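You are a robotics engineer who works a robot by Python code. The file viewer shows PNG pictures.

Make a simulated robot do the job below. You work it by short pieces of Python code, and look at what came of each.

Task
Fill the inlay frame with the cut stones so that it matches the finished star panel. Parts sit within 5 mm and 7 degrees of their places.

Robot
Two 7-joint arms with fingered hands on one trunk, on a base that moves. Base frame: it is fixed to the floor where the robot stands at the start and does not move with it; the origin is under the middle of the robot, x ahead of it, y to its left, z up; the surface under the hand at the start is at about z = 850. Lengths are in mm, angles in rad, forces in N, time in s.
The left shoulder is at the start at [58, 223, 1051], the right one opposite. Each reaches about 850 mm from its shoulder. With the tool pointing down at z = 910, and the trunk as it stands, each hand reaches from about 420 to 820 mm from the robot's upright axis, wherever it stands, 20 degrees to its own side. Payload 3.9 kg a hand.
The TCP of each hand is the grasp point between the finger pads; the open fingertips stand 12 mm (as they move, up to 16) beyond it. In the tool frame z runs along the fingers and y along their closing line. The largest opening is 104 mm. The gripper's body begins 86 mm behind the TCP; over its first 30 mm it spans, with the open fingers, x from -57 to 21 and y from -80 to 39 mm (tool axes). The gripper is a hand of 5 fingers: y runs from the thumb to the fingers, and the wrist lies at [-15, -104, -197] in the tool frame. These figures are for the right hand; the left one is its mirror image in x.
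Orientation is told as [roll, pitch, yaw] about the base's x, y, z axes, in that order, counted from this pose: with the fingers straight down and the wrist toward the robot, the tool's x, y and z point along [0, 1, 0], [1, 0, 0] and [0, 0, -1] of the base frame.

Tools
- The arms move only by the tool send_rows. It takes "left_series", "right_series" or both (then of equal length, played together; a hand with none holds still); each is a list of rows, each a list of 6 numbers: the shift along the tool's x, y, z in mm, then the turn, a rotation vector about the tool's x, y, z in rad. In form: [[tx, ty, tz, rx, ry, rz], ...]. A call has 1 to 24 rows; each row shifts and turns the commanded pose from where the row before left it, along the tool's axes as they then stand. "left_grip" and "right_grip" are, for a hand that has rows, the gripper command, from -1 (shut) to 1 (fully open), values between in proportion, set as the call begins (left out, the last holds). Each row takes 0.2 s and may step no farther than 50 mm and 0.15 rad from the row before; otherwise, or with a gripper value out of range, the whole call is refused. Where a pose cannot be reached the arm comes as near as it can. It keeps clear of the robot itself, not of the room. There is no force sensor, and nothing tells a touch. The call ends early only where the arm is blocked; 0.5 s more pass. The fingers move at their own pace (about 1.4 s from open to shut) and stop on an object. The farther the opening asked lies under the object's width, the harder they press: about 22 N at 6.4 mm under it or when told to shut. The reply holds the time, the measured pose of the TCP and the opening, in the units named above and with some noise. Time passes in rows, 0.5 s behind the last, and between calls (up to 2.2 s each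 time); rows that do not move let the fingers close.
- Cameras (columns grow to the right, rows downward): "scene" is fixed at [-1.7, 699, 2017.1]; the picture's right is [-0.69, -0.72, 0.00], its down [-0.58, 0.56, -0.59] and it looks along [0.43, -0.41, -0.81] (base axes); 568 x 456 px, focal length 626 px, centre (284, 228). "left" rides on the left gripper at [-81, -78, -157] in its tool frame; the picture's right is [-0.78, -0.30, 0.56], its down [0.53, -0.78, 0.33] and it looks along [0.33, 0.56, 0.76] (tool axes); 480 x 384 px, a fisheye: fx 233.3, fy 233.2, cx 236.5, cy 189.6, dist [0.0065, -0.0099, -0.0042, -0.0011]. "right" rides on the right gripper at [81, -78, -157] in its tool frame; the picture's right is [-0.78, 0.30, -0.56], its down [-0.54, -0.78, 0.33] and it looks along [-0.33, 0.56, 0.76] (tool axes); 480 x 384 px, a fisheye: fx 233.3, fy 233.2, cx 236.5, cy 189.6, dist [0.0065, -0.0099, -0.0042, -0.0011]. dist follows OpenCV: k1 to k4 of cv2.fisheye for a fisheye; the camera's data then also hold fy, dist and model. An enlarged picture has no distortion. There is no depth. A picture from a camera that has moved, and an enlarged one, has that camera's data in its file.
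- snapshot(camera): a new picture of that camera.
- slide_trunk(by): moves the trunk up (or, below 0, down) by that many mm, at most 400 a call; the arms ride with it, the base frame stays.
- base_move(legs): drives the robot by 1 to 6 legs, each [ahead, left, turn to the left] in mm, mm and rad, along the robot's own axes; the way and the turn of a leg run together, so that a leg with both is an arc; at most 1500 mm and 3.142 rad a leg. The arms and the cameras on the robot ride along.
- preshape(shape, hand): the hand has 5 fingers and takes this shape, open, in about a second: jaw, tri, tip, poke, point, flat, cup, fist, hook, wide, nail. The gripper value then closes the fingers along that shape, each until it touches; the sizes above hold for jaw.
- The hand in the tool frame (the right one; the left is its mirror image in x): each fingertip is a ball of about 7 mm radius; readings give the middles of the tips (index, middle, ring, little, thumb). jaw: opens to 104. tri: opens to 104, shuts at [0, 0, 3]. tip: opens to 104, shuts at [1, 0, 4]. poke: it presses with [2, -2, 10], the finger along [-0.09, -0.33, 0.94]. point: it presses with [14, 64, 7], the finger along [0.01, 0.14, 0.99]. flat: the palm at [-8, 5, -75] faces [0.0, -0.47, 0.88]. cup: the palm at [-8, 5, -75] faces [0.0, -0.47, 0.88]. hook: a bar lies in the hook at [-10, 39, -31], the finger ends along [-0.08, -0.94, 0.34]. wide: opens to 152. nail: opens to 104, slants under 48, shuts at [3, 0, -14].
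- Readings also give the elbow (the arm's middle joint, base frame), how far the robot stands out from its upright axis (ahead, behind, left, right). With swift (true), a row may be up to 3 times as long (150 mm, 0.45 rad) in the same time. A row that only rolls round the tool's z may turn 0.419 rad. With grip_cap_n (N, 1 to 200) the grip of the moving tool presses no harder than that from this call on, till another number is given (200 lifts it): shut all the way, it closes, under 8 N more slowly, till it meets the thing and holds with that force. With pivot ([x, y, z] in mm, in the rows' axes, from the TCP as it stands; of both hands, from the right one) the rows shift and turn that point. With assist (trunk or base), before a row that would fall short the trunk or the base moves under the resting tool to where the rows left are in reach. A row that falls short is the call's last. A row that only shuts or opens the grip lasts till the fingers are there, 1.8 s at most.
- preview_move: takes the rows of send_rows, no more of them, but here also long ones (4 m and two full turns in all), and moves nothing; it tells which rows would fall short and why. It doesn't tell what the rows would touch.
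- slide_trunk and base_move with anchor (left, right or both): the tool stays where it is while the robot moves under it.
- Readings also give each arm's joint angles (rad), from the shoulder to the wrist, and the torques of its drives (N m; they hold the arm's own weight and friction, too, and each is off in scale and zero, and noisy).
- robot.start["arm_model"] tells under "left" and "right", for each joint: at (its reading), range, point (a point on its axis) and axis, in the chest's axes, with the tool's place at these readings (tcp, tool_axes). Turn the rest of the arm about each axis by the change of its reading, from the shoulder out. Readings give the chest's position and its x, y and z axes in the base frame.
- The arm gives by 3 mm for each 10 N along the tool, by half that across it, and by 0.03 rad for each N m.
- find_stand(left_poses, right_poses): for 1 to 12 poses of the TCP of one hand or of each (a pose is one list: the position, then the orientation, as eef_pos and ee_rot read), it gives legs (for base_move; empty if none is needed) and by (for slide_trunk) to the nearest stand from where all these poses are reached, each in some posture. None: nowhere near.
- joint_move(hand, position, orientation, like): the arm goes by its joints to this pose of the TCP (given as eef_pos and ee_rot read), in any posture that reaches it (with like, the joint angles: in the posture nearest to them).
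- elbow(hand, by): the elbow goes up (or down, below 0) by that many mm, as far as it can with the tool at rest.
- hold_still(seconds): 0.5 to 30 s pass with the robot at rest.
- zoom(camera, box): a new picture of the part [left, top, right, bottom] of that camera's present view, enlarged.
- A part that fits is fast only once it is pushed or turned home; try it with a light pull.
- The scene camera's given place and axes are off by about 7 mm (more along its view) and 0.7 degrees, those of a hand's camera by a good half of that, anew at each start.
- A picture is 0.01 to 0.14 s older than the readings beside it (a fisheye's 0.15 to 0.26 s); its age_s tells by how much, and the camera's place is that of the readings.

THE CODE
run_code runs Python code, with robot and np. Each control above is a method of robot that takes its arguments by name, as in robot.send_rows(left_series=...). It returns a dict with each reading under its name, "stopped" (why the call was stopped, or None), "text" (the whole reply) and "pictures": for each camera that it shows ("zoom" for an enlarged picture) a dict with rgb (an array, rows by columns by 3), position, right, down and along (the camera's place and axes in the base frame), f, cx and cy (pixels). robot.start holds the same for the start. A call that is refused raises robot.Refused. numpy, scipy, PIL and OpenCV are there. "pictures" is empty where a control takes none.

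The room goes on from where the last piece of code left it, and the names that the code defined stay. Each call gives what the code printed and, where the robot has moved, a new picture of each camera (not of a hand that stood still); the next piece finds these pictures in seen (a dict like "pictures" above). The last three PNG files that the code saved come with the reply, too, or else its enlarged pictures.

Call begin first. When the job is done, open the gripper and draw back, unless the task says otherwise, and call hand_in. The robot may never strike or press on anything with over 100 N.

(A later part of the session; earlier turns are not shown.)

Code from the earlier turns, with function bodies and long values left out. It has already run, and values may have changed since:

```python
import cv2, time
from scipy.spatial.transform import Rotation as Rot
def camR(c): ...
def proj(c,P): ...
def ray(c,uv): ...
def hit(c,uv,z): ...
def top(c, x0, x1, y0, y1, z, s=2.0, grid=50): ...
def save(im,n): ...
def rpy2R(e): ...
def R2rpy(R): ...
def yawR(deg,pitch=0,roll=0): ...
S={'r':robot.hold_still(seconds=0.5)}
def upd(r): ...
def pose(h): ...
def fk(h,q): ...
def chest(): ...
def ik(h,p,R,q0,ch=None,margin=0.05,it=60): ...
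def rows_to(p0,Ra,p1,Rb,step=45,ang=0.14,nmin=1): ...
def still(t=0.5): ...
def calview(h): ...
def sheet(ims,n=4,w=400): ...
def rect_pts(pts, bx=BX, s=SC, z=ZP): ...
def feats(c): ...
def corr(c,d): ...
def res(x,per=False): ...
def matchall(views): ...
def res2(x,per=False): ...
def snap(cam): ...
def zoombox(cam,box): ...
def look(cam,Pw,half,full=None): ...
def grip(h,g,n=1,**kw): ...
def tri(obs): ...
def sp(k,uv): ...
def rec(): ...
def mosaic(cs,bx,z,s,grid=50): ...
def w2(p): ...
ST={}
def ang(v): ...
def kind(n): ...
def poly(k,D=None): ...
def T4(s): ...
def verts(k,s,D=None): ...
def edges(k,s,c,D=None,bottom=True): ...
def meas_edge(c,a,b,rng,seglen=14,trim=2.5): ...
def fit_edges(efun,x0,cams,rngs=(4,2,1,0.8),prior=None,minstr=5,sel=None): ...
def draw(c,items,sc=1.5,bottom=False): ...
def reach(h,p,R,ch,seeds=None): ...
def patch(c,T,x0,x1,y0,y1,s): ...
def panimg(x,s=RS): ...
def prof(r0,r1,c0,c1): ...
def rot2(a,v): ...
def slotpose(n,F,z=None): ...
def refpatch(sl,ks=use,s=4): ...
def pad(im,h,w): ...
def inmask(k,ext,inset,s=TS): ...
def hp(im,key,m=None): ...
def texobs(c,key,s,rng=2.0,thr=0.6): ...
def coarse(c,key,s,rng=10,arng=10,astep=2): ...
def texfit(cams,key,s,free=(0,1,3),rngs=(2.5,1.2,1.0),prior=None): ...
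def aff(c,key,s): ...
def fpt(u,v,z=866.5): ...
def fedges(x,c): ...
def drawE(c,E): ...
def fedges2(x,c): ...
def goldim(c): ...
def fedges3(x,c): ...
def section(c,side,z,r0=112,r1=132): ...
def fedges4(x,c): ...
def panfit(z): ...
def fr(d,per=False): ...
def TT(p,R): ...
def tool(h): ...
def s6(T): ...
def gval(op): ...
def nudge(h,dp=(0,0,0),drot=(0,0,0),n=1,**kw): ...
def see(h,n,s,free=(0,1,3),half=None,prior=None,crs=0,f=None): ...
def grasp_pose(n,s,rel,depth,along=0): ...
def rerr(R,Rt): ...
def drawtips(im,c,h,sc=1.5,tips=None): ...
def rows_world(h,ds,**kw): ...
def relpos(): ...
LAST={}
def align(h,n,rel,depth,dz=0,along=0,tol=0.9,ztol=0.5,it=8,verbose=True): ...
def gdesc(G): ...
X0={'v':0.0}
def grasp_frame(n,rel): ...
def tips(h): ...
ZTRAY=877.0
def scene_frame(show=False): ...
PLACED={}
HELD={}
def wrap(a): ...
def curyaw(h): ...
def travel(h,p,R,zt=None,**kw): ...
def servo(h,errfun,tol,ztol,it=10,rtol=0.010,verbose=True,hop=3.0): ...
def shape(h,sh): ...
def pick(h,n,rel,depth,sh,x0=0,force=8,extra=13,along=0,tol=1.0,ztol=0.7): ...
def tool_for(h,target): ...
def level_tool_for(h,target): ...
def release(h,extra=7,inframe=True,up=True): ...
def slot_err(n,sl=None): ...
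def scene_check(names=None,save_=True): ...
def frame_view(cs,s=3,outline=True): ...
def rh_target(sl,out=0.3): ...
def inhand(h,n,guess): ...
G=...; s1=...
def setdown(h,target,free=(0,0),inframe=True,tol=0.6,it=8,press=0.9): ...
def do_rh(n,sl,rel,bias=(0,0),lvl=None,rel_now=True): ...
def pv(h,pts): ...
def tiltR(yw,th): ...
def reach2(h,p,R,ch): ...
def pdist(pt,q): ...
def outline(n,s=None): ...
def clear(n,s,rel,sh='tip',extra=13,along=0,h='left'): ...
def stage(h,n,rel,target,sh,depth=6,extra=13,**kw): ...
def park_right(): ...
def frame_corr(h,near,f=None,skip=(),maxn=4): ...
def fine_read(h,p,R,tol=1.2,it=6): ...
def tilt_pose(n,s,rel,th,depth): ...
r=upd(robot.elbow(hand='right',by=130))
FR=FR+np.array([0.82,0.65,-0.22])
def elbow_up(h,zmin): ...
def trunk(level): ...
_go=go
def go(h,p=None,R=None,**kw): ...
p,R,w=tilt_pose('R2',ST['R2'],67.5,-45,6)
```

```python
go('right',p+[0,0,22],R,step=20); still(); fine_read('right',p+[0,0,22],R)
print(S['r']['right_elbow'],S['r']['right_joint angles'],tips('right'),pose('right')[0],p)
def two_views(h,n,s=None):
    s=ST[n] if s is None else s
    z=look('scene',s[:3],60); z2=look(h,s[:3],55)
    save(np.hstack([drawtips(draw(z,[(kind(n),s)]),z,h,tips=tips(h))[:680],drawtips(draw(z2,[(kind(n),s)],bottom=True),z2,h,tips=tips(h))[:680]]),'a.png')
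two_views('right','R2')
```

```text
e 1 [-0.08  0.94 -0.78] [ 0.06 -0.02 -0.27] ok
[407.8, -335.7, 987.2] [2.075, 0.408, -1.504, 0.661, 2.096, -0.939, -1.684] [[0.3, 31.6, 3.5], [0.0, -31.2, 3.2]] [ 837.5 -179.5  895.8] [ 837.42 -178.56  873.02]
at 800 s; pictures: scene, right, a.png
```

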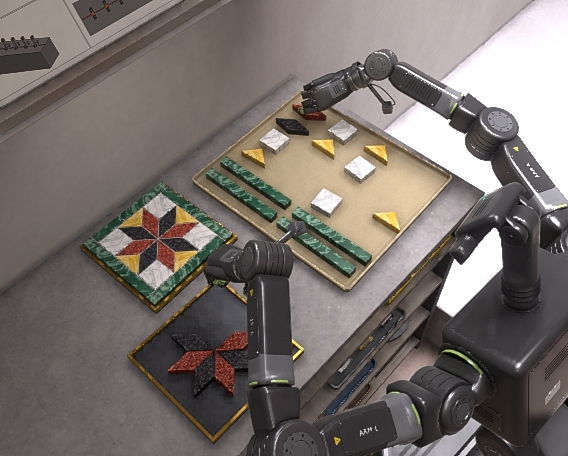

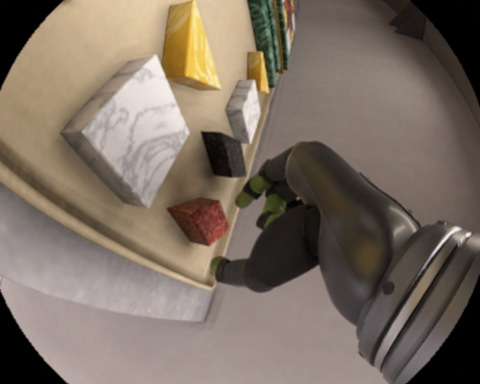

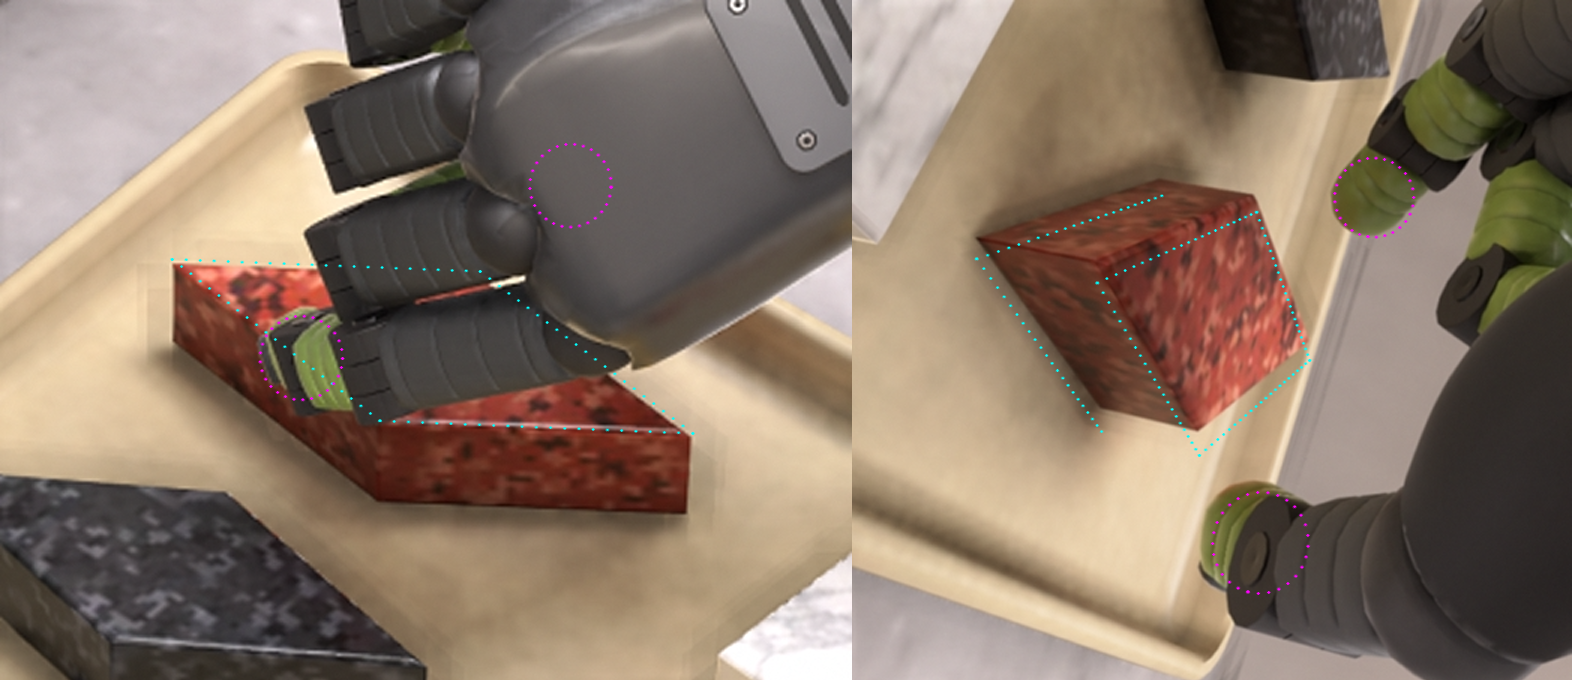

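```python
def see_tilt(h,n,s):
    z=look(h,s[:3],50); g,q=coarse(z,n[0],s,8,2,2)
    s2,i=texfit([z],n,g,(0,1,2),prior=np.array([0.02,0.02,0.3])); print('  seen',s2-s,round(q,2),i); return s2,i
s2,i=see_tilt('right','R2',ST['R2'])
x,info=fit_edges(lambda x,c:edges('R',np.r_[x,ST['R2'][3]],c),s2[:3],[look('right',s2[:3],50)],(1.5,1),prior=np.array([.05,.05,.05])); print('edges',x-ST['R2'][:3],info['n'],info['inl'])
```

```text
seen [-1.54  2.76 -0.27  0.  ] 0.69 {'n': 138, 'of': 155, 'rms': 0.155}
edges [-1.51  2.97 -1.3 ] 18 14
at 800 s; pictures: 1745_zoom.png, 1747_zoom.png
```

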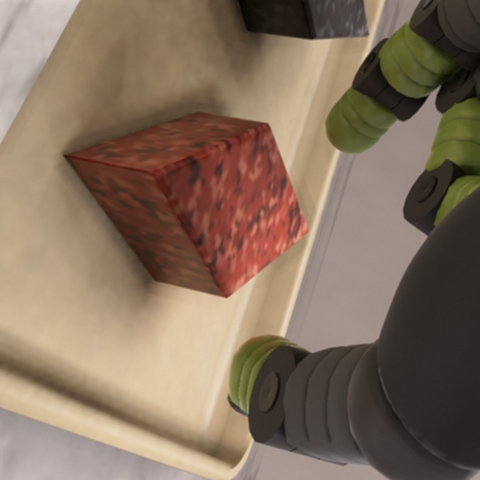

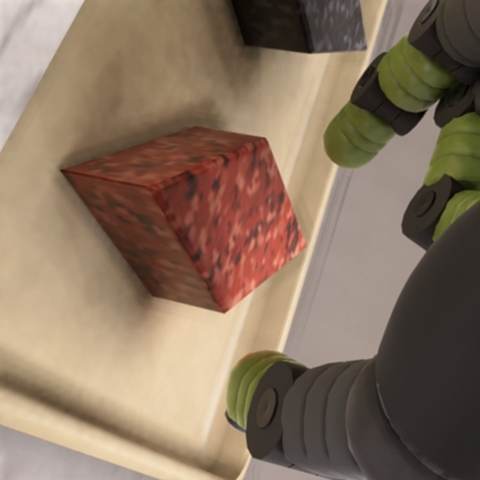

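```python
def tilt_grab(h,n,s2,rel,th,depth=6,force=10,along=0):
    def target(s):
        p,R,w=tilt_pose(n,s,rel,th,depth); p[:2]+=rot2(s[3],(along,0)); return p,R,w
    p,R,w=target(s2); pc,Rc=pose(h)
    nudge(h,np.r_[(p-pc)[:2],0]); nudge(h,(0,0,p[2]-pc[2]),n=4); still()
    def ef():
        s,i=see_tilt(h,n,s2); assert i['n']>15; LAST['s']=s; p,R,w=target(s); return p-pose(h)[0],np.zeros(3)
    servo(h,ef,1.8,1.5,5); s=LAST['s']
    G0=np.linalg.inv(tool(h))@T4(s); Rg=pose(h)[1]; pg=pose(h)[0]
    grip(h,gval(w-8),grip_cap_n=force); still(); print('closed',S['r'][h+'_opening'],tips(h),S['r'][h+'_elbow'])
    nudge(h,(0,0,10),n=3); still()
    s1,G,i=inhand(h,n,s6(tool(h)@G0)); print('lifted',s1,i,(G-G0)[:3,3])
    HELD[h]=dict(n=n,G=G,w=w,Rg=Rg,zg=pg[2]-s[2],yaw0=s[3],rel=rel,th=th); two_views(h,n,s1)
tilt_grab('right','R2',s2,67.5,-45)
for tg in [(540,-110,-40),(680,-50,-40)]:
    pp,RR,w=tilt_pose('R2',np.array([tg[0],tg[1],877,tg[2]]),67.5,-45,6)
    print(tg,pv('right',[(pose('right')[0]+[0,0,30],R),(pp+[0,0,50],RR),(pp,RR)]))
```

```text
seen [-1.   -0.03  1.68  0.  ] 0.54 {'n': 134, 'of': 155, 'rms': 0.155}
   e 0 [ 0.78 -0.23  2.52] [0. 0. 0.] 
  seen [ 0.56 -0.09  1.38  0.  ] 0.58 {'n': 139, 'of': 155, 'rms': 0.162}
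   e 1 [-0.26 -0.19 -0.17] [0. 0. 0.] ok
closed 36.0 [[-0.1, 23.1, 2.7], [0.8, -24.2, 3.2]] [408.0, -346.3, 981.0]
lifted [ 839.55 -174.51  885.93   20.39    0.18   -0.08] {'n': 151, 'of': 152, 'rms': 0.132} [1.59 1.89 1.64]
(540, -110, -40) every row is in reach
(680, -50, -40) every row is in reach
at 808 s; pictures: scene, right, a.png
```

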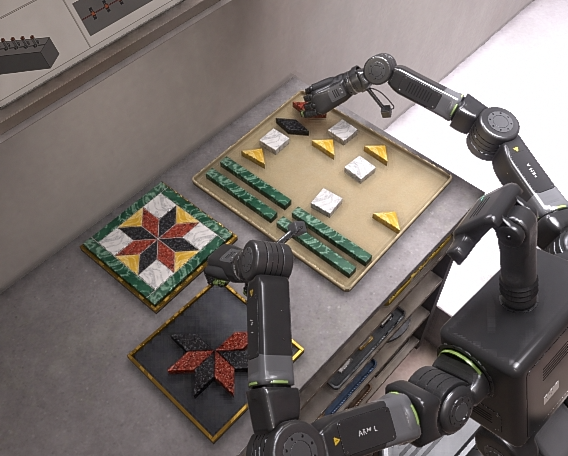

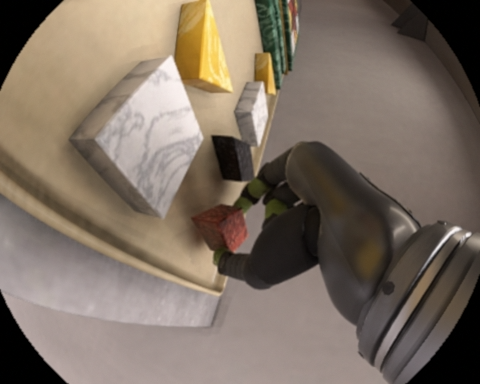

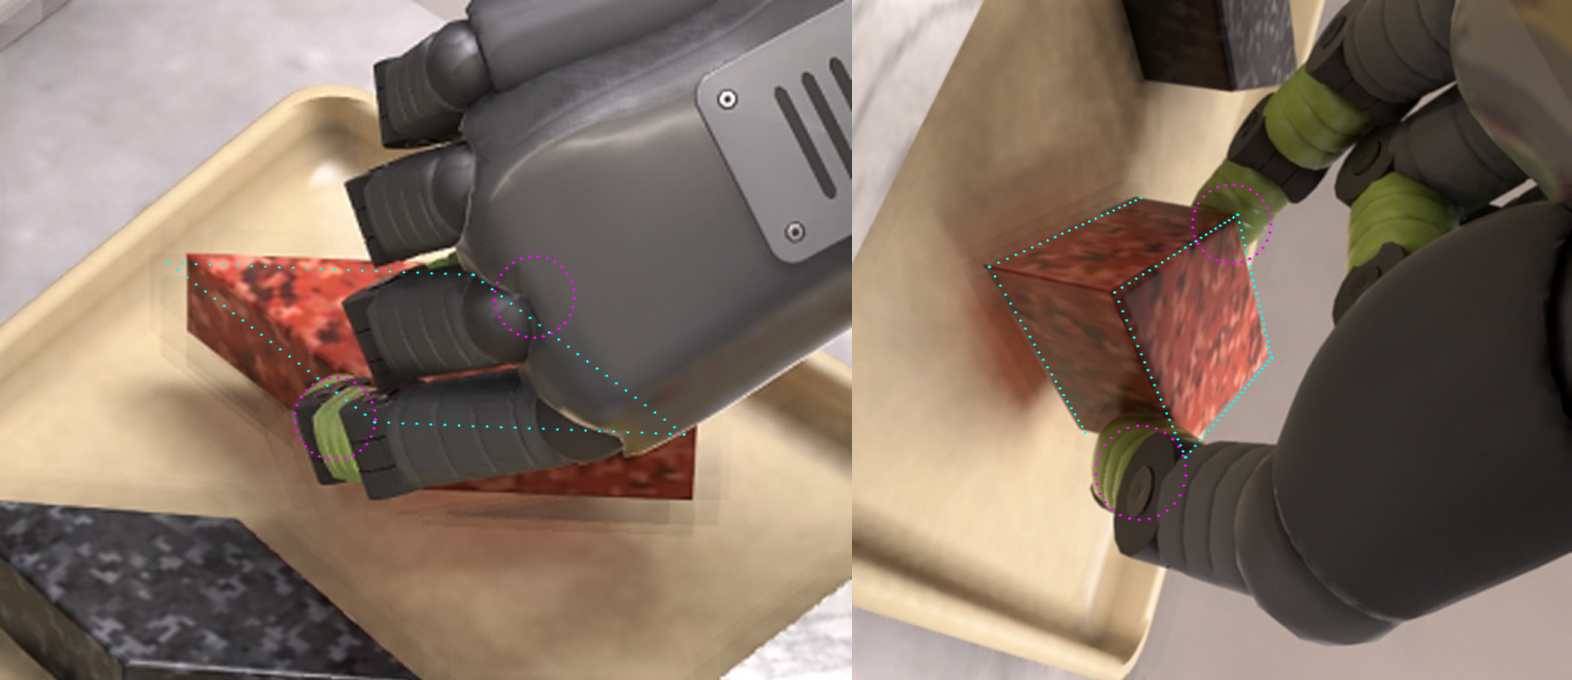

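```python
def tilt_put(h,tg,zc=925):
    H=HELD[h]; n=H['n']; target=np.array([tg[0],tg[1],ZTRAY,tg[2]],float)
    b=clear(n,target,H['rel'],'tip',12); print('clearance',b); assert b[0][0]>1 and b[1][0]>5
    R=Rot.from_euler('z',wrap(target[3]-H['yaw0']),degrees=True).as_matrix()@H['Rg']
    p=target[:3]-R@H['G'][:3,3]; p0,Ra=pose(h)
    t=pv(h,[(np.r_[p0[:2]-[15,0],zc-10],Ra),(np.r_[p[:2],zc],R),(p,R)]); assert 'every' in t,t
    go(h,np.r_[p0[:2]-[5,0],p0[2]+18],Ra,step=12); go(h,np.r_[p0[:2]-[30,0],zc-5],Ra,step=20); go(h,np.r_[p[:2],zc],R,step=30,ang=0.1); print('elbow',S['r'][h+'_elbow'])
    go(h,p+[0,0,10],R,step=12); still()
    s1,G,i=inhand(h,n,s6(tool(h)@H['G'])); print('over',s1,i); assert i['n']>15
    nudge(h,(0,0,ZTRAY-1.5-s1[2]),n=4); still()
    s1,G,i=inhand(h,n,s6(tool(h)@G)); print('down',s1,i)
    if s1[2]>ZTRAY+1.5: nudge(h,(0,0,ZTRAY-s1[2])); still()
    grip(h,gval(H['w']+11)); still(); ST[n]=np.r_[s1[:2],ZTRAY,s1[3]]; HELD.pop(h)
    nudge(h,(0,0,24),n=4); nudge(h,(0,0,30),n=2)
tilt_put('right',(505,3,-10))
p,R,w=tilt_pose('K2',ST['K2']+[-1.5,2.8,0,0],67.5,-45,6)
print(clear('K2',ST['K2'],67.5,'tip',9))
go('right',np.r_[p[:2]-[50,0],930],R,grip=gval(w+9)); go('right',p+[0,0,22],R,step=20); still(); print(S['r']['right_elbow'])
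scene_check(['R2'],False)
s2,i=see_tilt('right','K2',ST['K2']); two_views('right','K2',s2)
```

```text
clearance ((np.float64(11.3), 'T4'), (np.float64(17.3), 'S3'))
elbow [344.7, -313.2, 1142.8]
over [506.8    1.93 888.23  -9.73  -0.02  -0.06] {'n': 151, 'of': 152, 'rms': 0.126}
down [506.26   1.41 875.12  -9.61   0.04  -0.32] {'n': 151, 'of': 152, 'rms': 0.127}
((np.float64(2.1), 'S1'), (np.float64(21.9), 'S1'))
[411.5, -315.9, 990.8]
R2 None err [504.05   0.72 877.   -10.04] change [-2.2  -0.69 -0.42] 151 
  seen [-3.3   1.92  1.12  0.  ] 0.53 {'n': 131, 'of': 153, 'rms': 0.175}
at 825 s; pictures: scene, right, a.png
```

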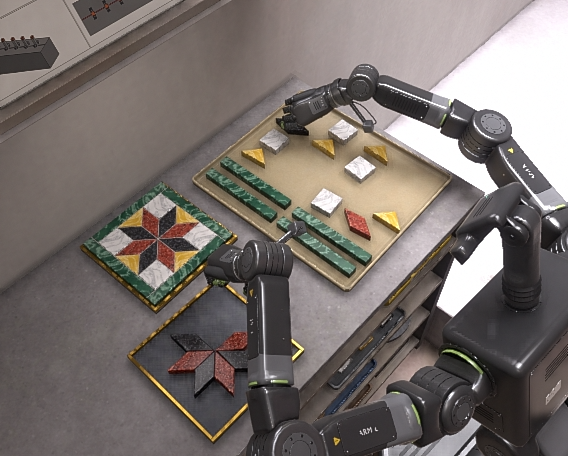

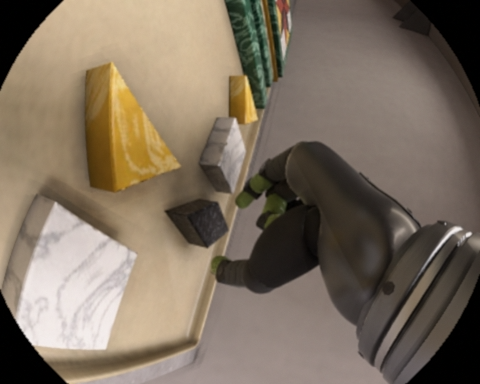

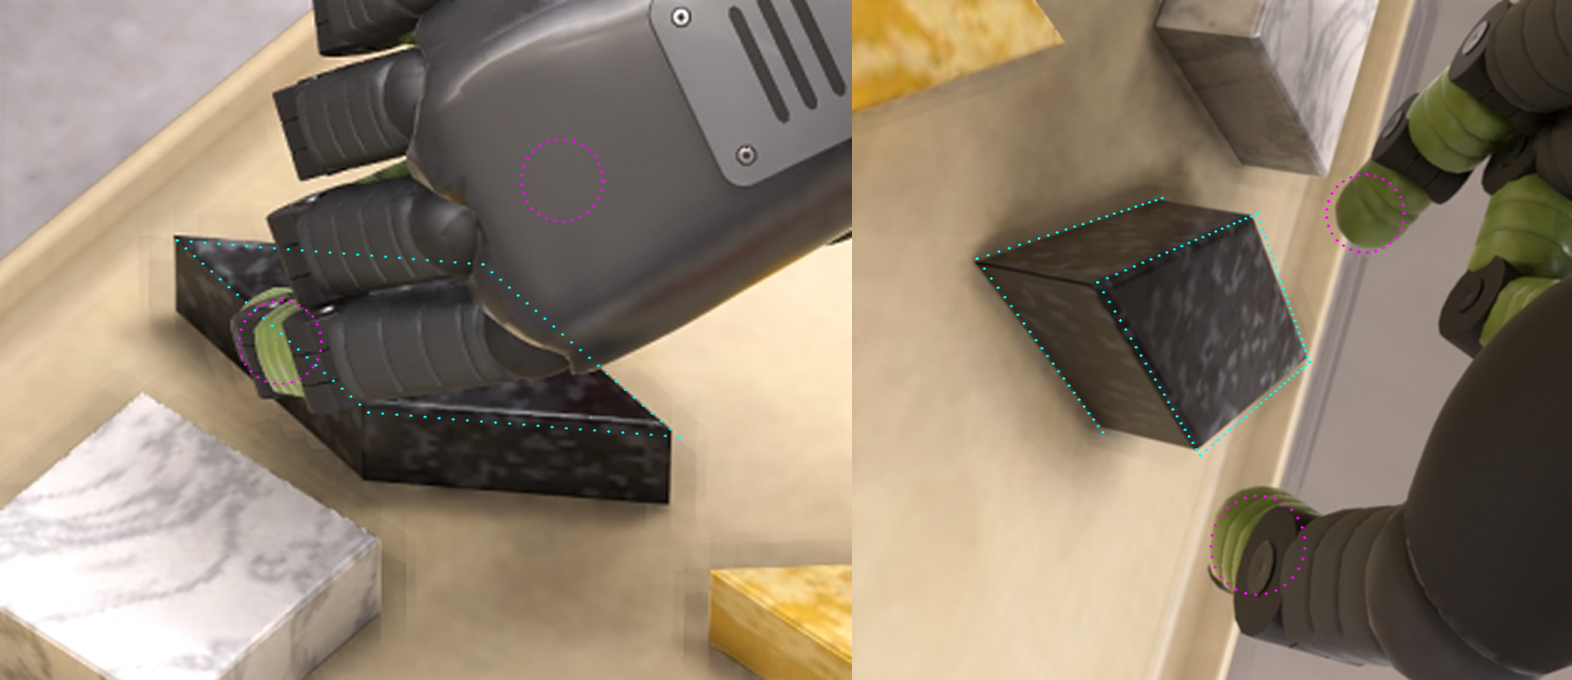

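```python
tilt_grab('right','K2',s2+[0,-0.7,0,0],67.5,-45,depth=5)
tilt_put('right',(535,-125,-70))
go('right',(600,-200,960),tiltR(40,-25)); still()
scene_check(['K2','S1','T1','T2','S2','T3','S4','S3','T4'],False)
```

```text
seen [ 0.91 -0.24 -0.3   0.  ] 0.55 {'n': 134, 'of': 153, 'rms': 0.159}
   e 0 [ 0.96  1.53 -2.26] [0. 0. 0.] 
  seen [-0.66 -1.08  0.31  0.  ] 0.51 {'n': 132, 'of': 153, 'rms': 0.171}
   e 1 [-0.91 -1.7  -0.15] [0. 0. 0.] 
  seen [ 0.02  0.62 -1.15  0.  ] 0.52 {'n': 134, 'of': 153, 'rms': 0.18}
   e 2 [ 0.07  1.7  -0.41] [0. 0. 0.] ok
closed 33.7 [[0.0, 22.3, 4.4], [0.7, -24.4, 2.6]] [413.0, -327.2, 980.5]
lifted [ 831.42 -108.01  887.34   16.84    0.49    0.4 ] {'n': 140, 'of': 149, 'rms': 0.175} [-1.56 -1.98 -0.08]
clearance ((np.float64(8.4), 'S4'), (np.float64(31.0), 'S4'))
elbow [348.4, -269.9, 1148.7]
over [ 536.21 -127.78  885.8   -70.49    2.01   -1.03] {'n': 66, 'of': 73, 'rms': 0.151}
down [ 537.03 -125.87  876.54  -69.99    0.07   -0.43] {'n': 136, 'of': 150, 'rms': 0.17}
K2 None err [ 536.27 -127.35  877.    -70.62] change [-0.76 -1.48 -0.64] 132 
S1 None err [826.46 -40.33 876.4    5.34] change [ 0.03  0.8  -0.17] 205 
T1 None err [820.02  27.8  876.4  -80.42] change [-0.01  0.   -0.02] 78 
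T2 None err [ 721.82 -120.7   876.4   -86.65] change [-0.01  0.    0.  ] 82 
S2 None err [ 728.33 -189.46  876.4     1.65] change [-0.01  0.01 -0.04] 145 
T3 None err [ 616.96 -200.34  876.4   -88.13] change [ 0.   -0.01 -0.03] 80 
S4 None err [ 612.34 -126.48  877.     90.04] change [ 0.07 -0.02  0.03] 171 
S3 None err [596.59   6.17 876.4   10.37] change [-0.01  0.08 -0.02] 163 
T4 None err [461.34 -60.05 876.4  -84.08] change [-0.   -0.    0.02] 73
at 851 s; pictures: scene, right, a.png
```

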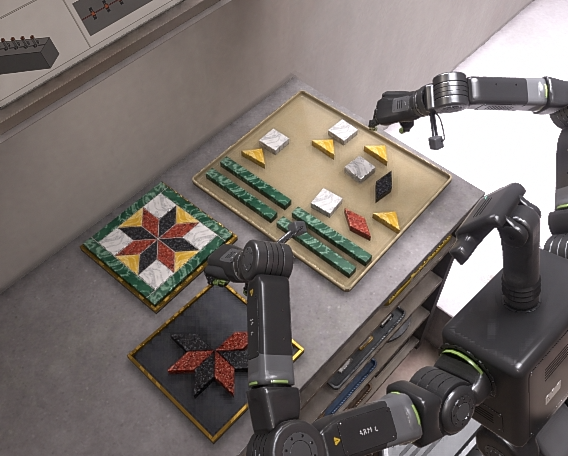

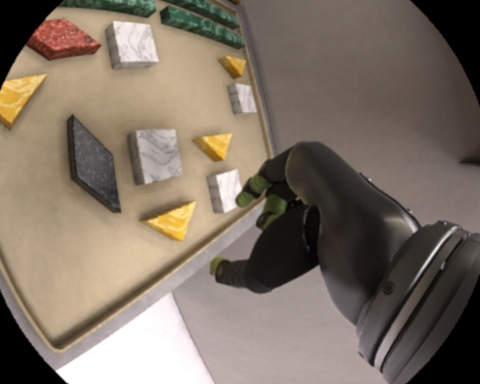

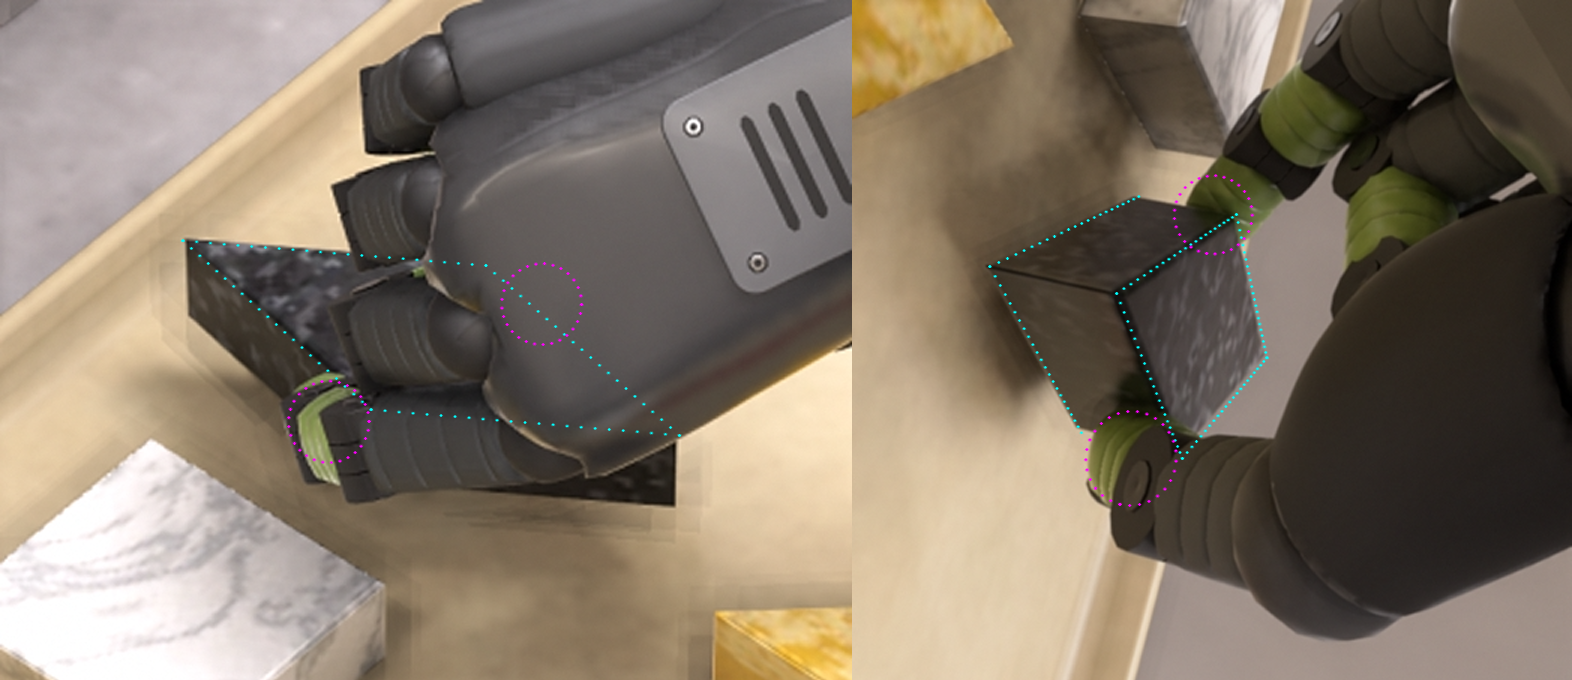

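```python
def tilt_approach(h,n,rel,th,extra=9,along=0,off=(-2,2.2)):
    X0['h']=h; p,R,w=tilt_pose(n,ST[n]+[off[0],off[1],0,0],rel,th,6); p[:2]+=rot2(ST[n][3],(along,0))
    t=pv(h,[(np.r_[p[:2]-[60,0],930],R),(p+[0,0,22],R),(p,R)]); assert 'every' in t,t
    go(h,np.r_[p[:2]-[60,0],930],R,grip=gval(w+extra)); go(h,p+[0,0,22],R,step=20); still(); print(S['r'][h+'_elbow'],S['r'][h+'_joint angles'])
    s2,i=see_tilt(h,n,ST[n]); two_views(h,n,s2); return s2
print(clear('S1',ST['S1'],90,'tip',9,along=-7))
s2=tilt_approach('right','S1',90,-46,along=-7)
tilt_grab('right','S1',s2,90,-46,depth=5,force=15,along=-7)
```

```text
((np.float64(0.2), 'T1'), (np.float64(16.4), 'T1'))
[424.0, -290.8, 982.6] [2.058, 0.264, -1.435, 0.791, 1.941, -0.873, -1.515]
  seen [ 1.58  4.32 -0.48  0.  ] 0.66 {'n': 174, 'of': 205, 'rms': 0.179}
  seen [-2.24 -1.99  0.05  0.  ] 0.6 {'n': 162, 'of': 180, 'rms': 0.183}
   e 0 [-1.41 -0.99  0.04] [0. 0. 0.] ok
closed 47.9 [[0.2, 30.7, 3.2], [-0.5, -32.7, 2.6]] [424.8, -289.1, 969.8]
lifted [826.43 -34.52 885.91   4.59   0.59   3.34] {'n': 147, 'of': 166, 'rms': 0.14} [-0.43  1.72  0.38]
at 862 s; pictures: scene, right, a.png
```

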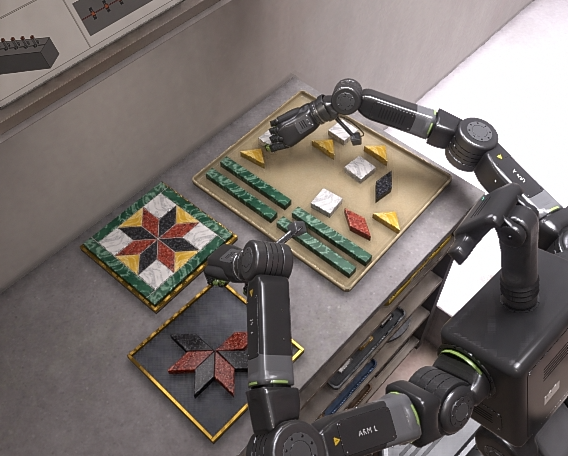

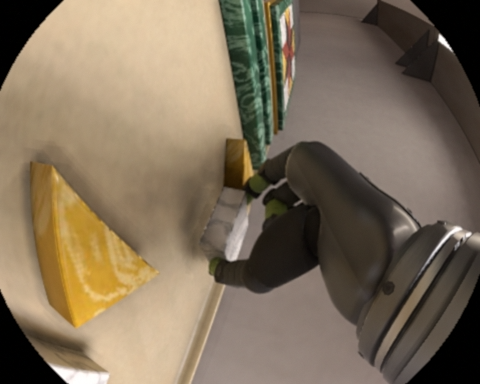

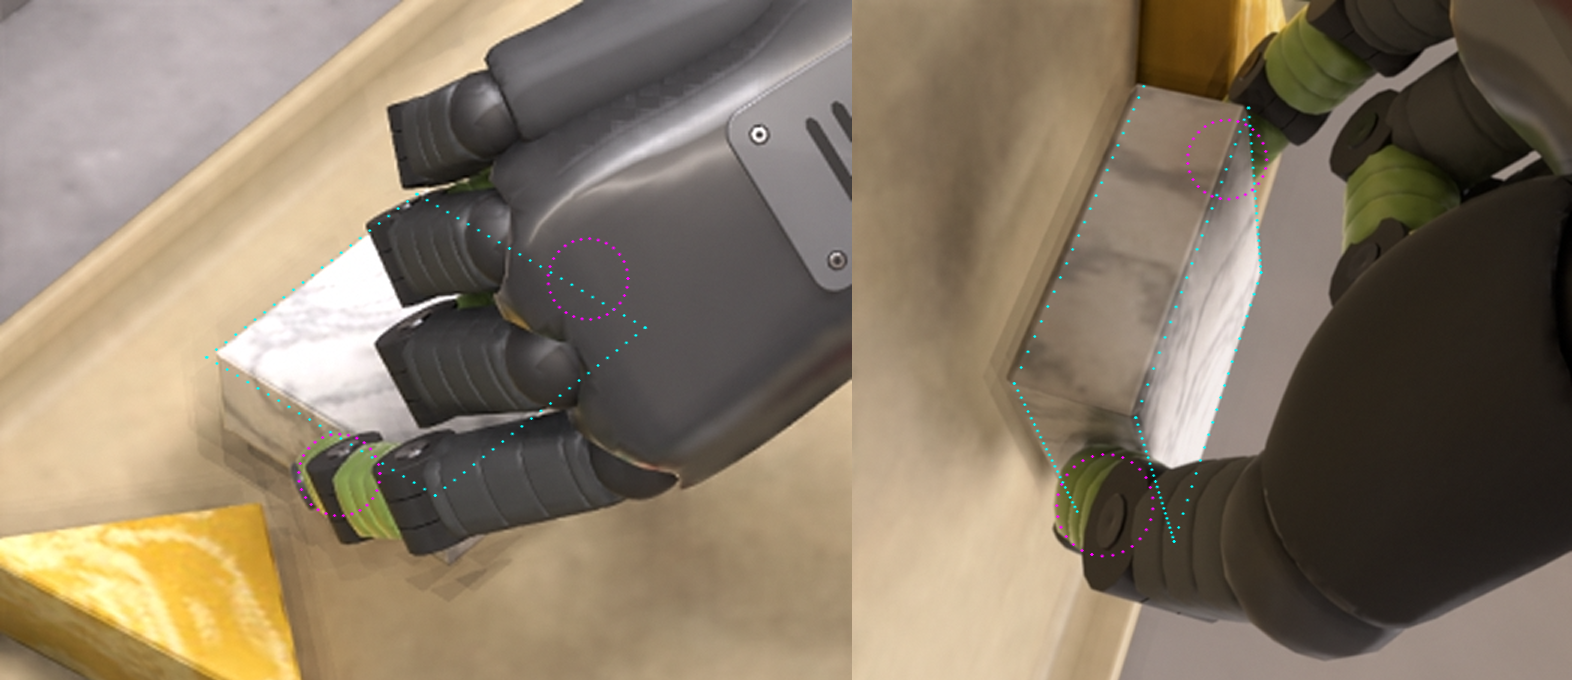

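```python
def low_put(h,xy):
    H=HELD[h]; n=H['n']; s1=s6(tool(h)@H['G']); p0,R=pose(h)
    b=clear(n,np.r_[xy,ZTRAY,s1[3]],H['rel'],'tip',12); print('clearance',b); assert b[0][0]>1 and b[1][0]>5
    go(h,p0+np.r_[np.array(xy)-s1[:2],0],R,step=15); still(); print(S['r'][h+'_elbow'])
    s1,G,i=inhand(h,n,s6(tool(h)@H['G'])); print('over',s1,i)
    nudge(h,(0,0,ZTRAY-1.0-s1[2]),n=4); still()
    s1,G,i=inhand(h,n,s6(tool(h)@G)); print('down',s1,i)
    grip(h,gval(H['w']+11)); still(); ST[n]=np.r_[s1[:2],ZTRAY,s1[3]]; HELD.pop(h)
    nudge(h,(0,0,24),n=4); nudge(h,(0,0,30),n=2)
low_put('right',(690,-48))
go('right',(640,-160,950),tiltR(90,-40)); still(); scene_check(['S1','T1','T2'],False)
print(clear('T1',ST['T1'],180,'tip',10))
s2=tilt_approach('right','T1',180,-52,extra=10)
```

```text
clearance ((np.float64(11.9), 'T2'), (np.float64(33.8), 'S3'))
[370.2, -404.5, 1003.6]
over [691.92 -47.87 886.23   5.54   0.08   3.33] {'n': 83, 'of': 93, 'rms': 0.134}
down [690.92 -47.47 878.13   5.54   0.08   3.33] {'n': 0, 'rms': 9}
S1 None err [689.57 -51.16 877.     4.8 ] change [-1.35 -3.68 -0.74] 207 
T1 None err [820.8   29.34 876.4  -78.57] change [0.79 1.55 1.85] 78 
T2 None err [ 721.83 -120.7   876.4   -86.61] change [0.01 0.   0.04] 83 
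((np.float64(14.9), 'B2'), (np.float64(32.7), 'B2'))
[427.0, -250.0, 993.6] [2.082, 0.138, -1.625, 0.695, 2.248, -0.74, -1.766]
  seen [-0.57  2.22 -0.54  2.  ] 0.79 {'n': 64, 'of': 83, 'rms': 0.15}
at 877 s; pictures: scene, right, a.png
```

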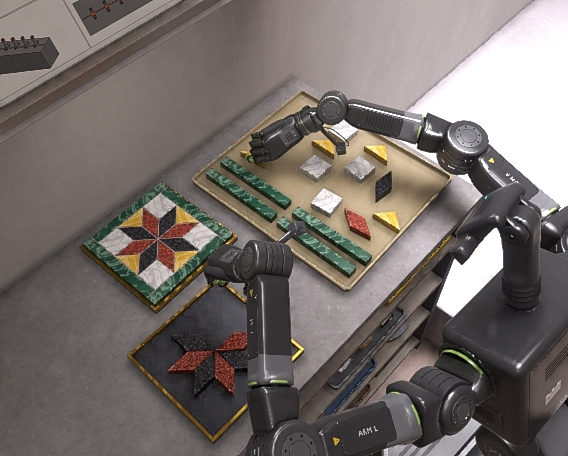

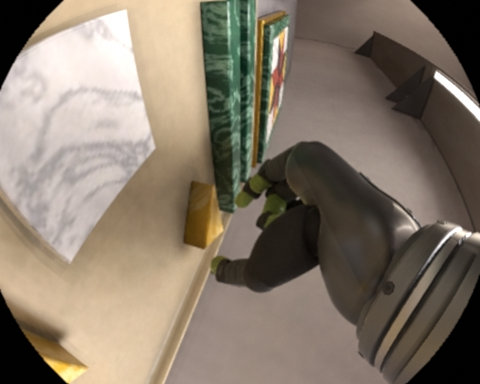

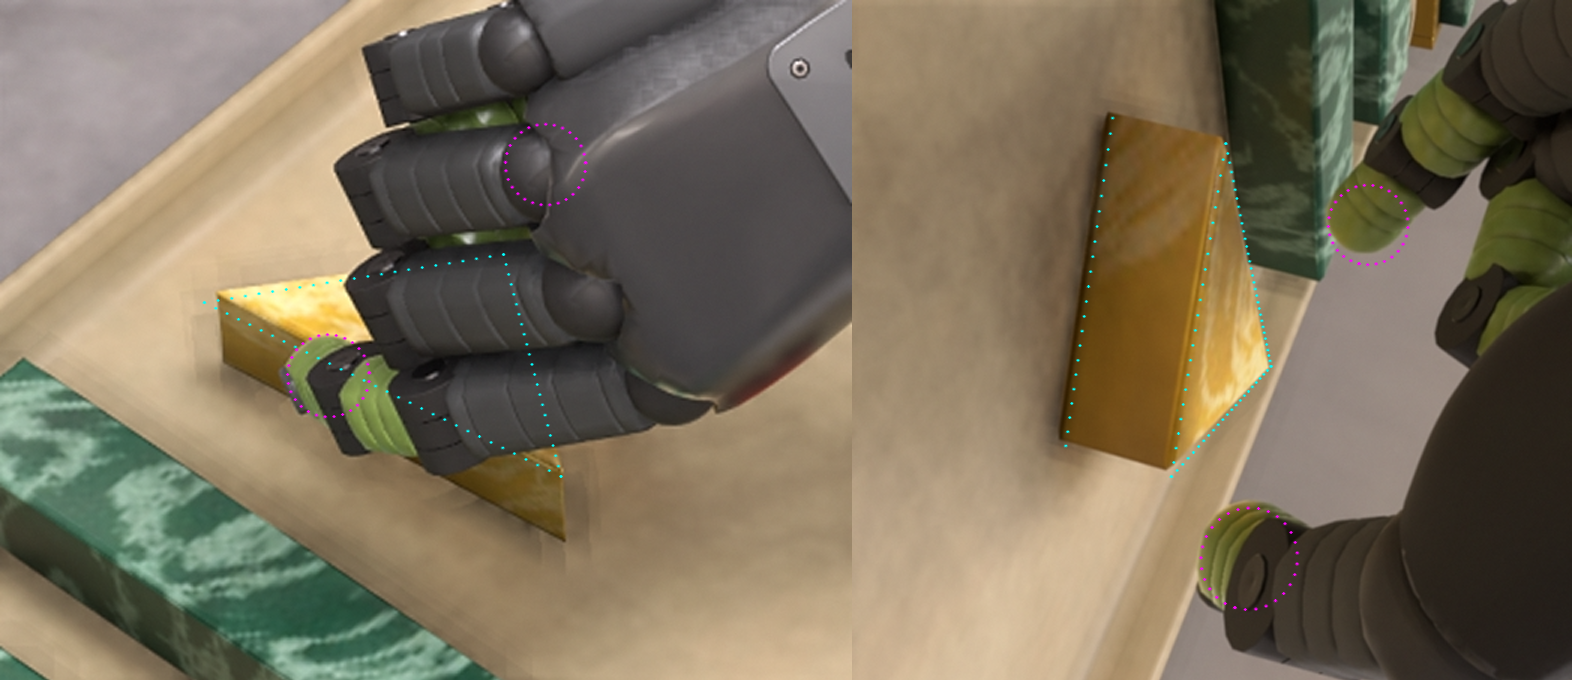

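```python
s2[3]=ST['T1'][3]
def see_tilt(h,n,s):
    z=look(h,s[:3],50); g,q=coarse(z,n[0],s,8,0.01,2)
    s2,i=texfit([z],n,g,(0,1,2),prior=np.array([0.1,0.02,0.3])); print('  seen',s2-s,round(q,2),i); return s2,i
p,R,w=tilt_pose('T1',s2,180,-47,6); go('right',p+[0,0,20],R); still(); print(S['r']['right_joint angles'])
s2,i=see_tilt('right','T1',s2)
tilt_grab('right','T1',s2,180,-47,depth=6,force=8)
```

```text
[2.086, 0.047, -1.604, 0.499, 2.272, -0.878, -1.782]
  seen [-0.34 -2.13  0.56 -0.01] 0.73 {'n': 67, 'of': 88, 'rms': 0.138}
  seen [ 0.16  2.25 -0.84 -0.01] 0.66 {'n': 63, 'of': 79, 'rms': 0.146}
   e 0 [ 1.44  3.59 -1.8 ] [0. 0. 0.] 
  seen [-0.14  2.22  1.4  -0.01] 0.6 {'n': 62, 'of': 76, 'rms': 0.145}
   e 1 [-0.65  0.46  2.05] [0. 0. 0.] 
  seen [-0.47  1.65  0.34 -0.01] 0.67 {'n': 65, 'of': 80, 'rms': 0.149}
   e 2 [-0.68 -0.8   0.28] [0. 0. 0.] ok
closed 32.4 [[0.0, 23.8, 4.0], [0.3, -24.0, 2.4]] [431.9, -229.7, 988.7]
lifted [822.21  34.55 883.73 -79.3    0.45  -1.01] {'n': 64, 'of': 76, 'rms': 0.136} [-1.    2.63  3.92]
at 888 s; pictures: scene, right, a.png
```

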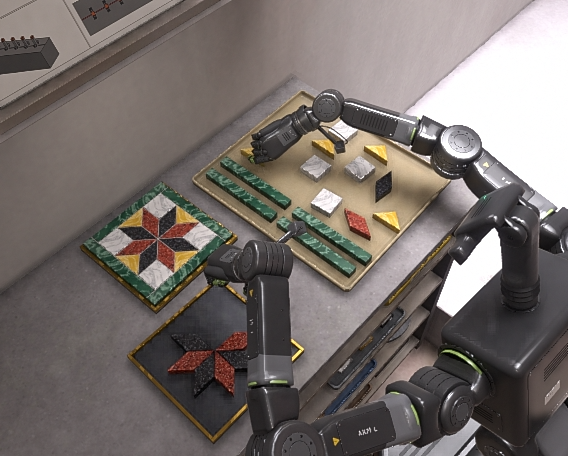

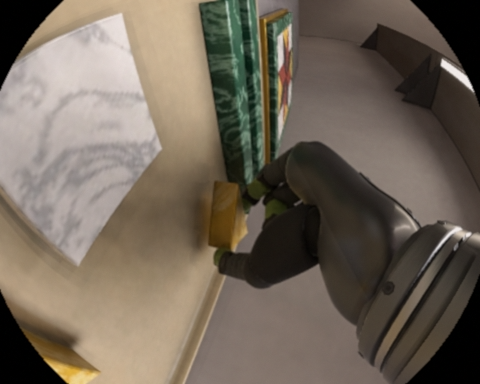

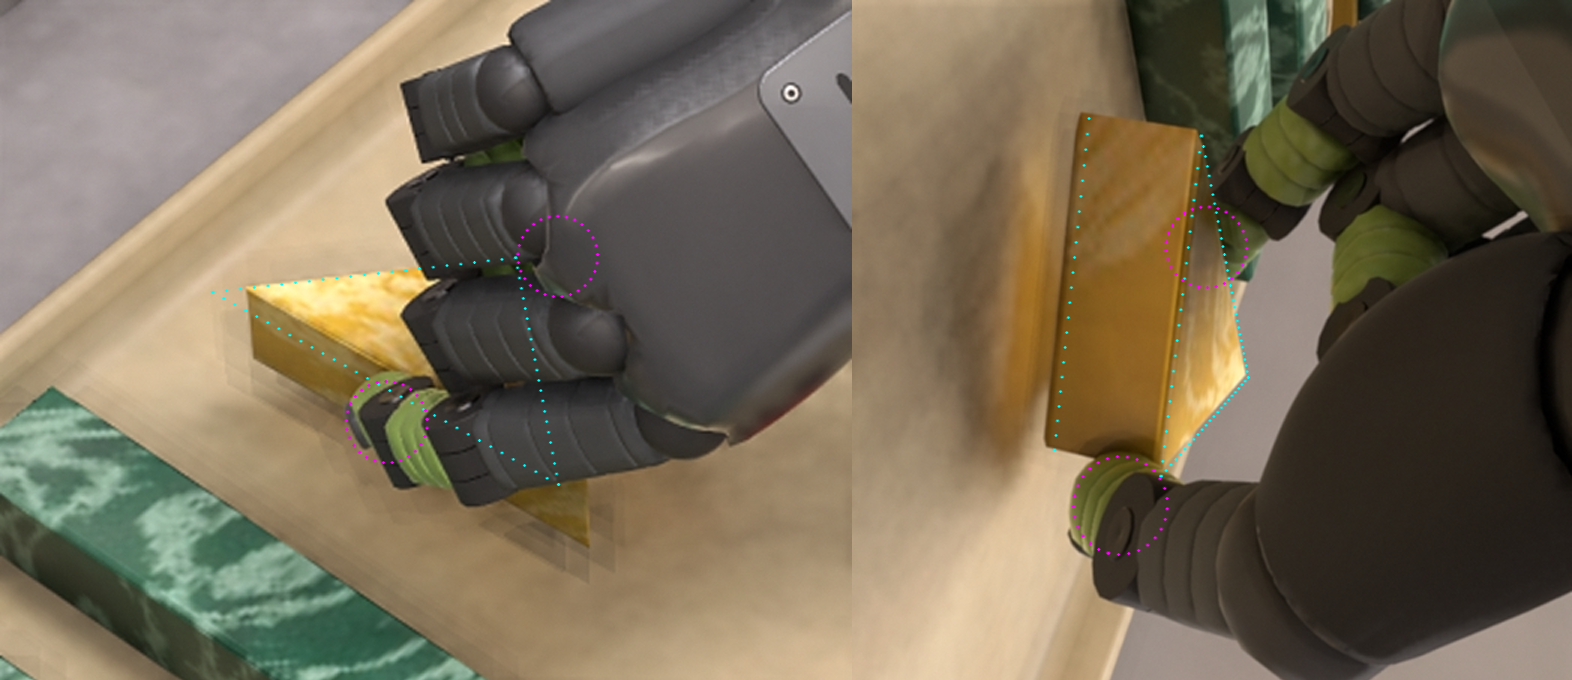

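```python
H=HELD['right']; p0,Ra=pose('right')
R1_=Rot.from_euler('z',-96,degrees=True).as_matrix()@Ra
print(pv('right',[(np.r_[765,22,p0[2]+2],Ra),(np.r_[765,22,p0[2]+2],R1_),(np.r_[690,24,p0[2]],R1_)]))
go('right',np.r_[768,22,p0[2]+3],Ra,step=15); print(S['r']['right_elbow'])
for a in (-32,-64,-96):
    go('right',np.r_[765,22,p0[2]+3],Rot.from_euler('z',a,degrees=True).as_matrix()@Ra,ang=0.08); print(S['r']['right_elbow'],S['r']['right_opening'])
still(); s1,G,i=inhand('right','T1',s6(tool('right')@H['G'])); print(s1,i); H['G']=G
two_views('right','T1',s1)
```

```text
right hand would fall short: row 6, 7 (row 6: the arm would meet the robot's body; short by 0.0 mm and 0.332 rad; another posture of the arm reaches the last pose; with assist the robot looks for a place from which the rows are in reach)
[415.2, -295.5, 1011.3]
[386.6, -234.2, 1102.9] 32.4
[409.0, -173.7, 1043.0] 28.8
Traceback (most recent call last):
  File "code69", line 7, in <module>
    go('right',np.r_[765,22,p0[2]+3],Rot.from_euler('z',a,degrees=True).as_matrix()@Ra,ang=0.08); print(S['r']['right_elbow'],S['r']['right_opening'])
    ~~^^^^^^^^^^^^^^^^^^^^^^^^^^^^^^^^^^^^^^^^^^^^^^^^^^^^^^^^^^^^^^^^^^^^^^^^^^^^^^^^^^^^^^^^^^
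  File "code59", line 30, in go
    r=_go(h,p0+(p-p0)*k/n,Ra@Rot.from_rotvec(rv*k/n).as_matrix(),**kw)
  File "code5", line 9, in go
    if 'every row is in reach' not in pr['text']: raise RuntimeError(pr['text'])
                                                  ^^^^^^^^^^^^^^^^^^^^^^^^^^^^^^
RuntimeError: right hand would fall short: row 6, 7, 8 (row 6: the arm would meet the robot's body; short by 0.0 mm and 0.07 rad; no clear posture reaches the last pose from here; it does with the base 100.0 mm ahead and 0.0 to the left; it does with the tool turned by [0.384, -0.227, 0.279] rad about the base axes; with assist the robot looks for a place from which the rows are in reach)
right fingertips at the last pose, as now bent (base frame): [[787.0, 21.0, 884.0], [759.0, 51.0, 925.0], [756.0, 45.0, 943.0], [755.0, 41.0, 955.0], [742.0, 18.0, 885.0]]
at 894 s; pictures: scene, right
```

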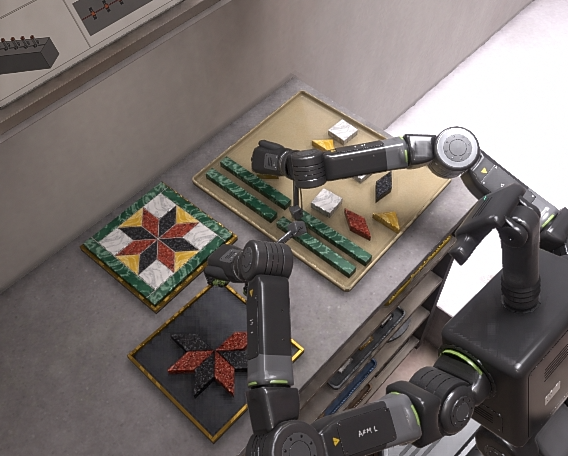

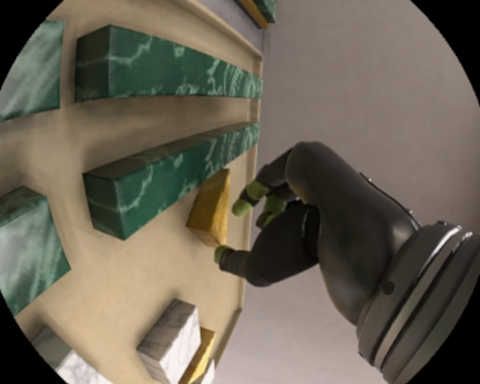

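```python
z=look('right',(765,22,877),60); im0=z['rgb']
nudge('right',(0,0,25),n=3); grip('right',gval(50)); HELD.pop('right')
go('right',(640,-160,960),tiltR(60,-25)); still()
z=look('scene',(750,20,877),80)
best=max([coarse(z,'T',np.array([765,22,876.4,a]),22,15,3) for a in (-100,-130,-160,-190)],key=lambda t:t[1]); print(best)
s,i=texfit([z],'T',best[0]); print(s,i); ST['T1']=s
scene_check(['S1','B2','B1'],False)
save(np.hstack([cv2.resize(im0,(684,684)),draw(z,[('T',s)])]),'a.png')
```

```text
(array([ 759.15,   31.8 ,  876.4 , -178.  ]), np.float32(0.8483359))
[ 758.95   31.81  876.4  -179.29] {'n': 74, 'of': 85, 'rms': 0.124}
S1 None err [689.57 -51.13 877.     4.71] change [ 0.    0.03 -0.08] 200 
B2 None err [759.91  85.35 876.4    5.16] change [-0.01 -0.    0.01] 279 
B1 None err [755.15 135.3  876.4    5.31] change [-0.01  0.    0.  ] 230
at 899 s; pictures: scene, right, a.png
```

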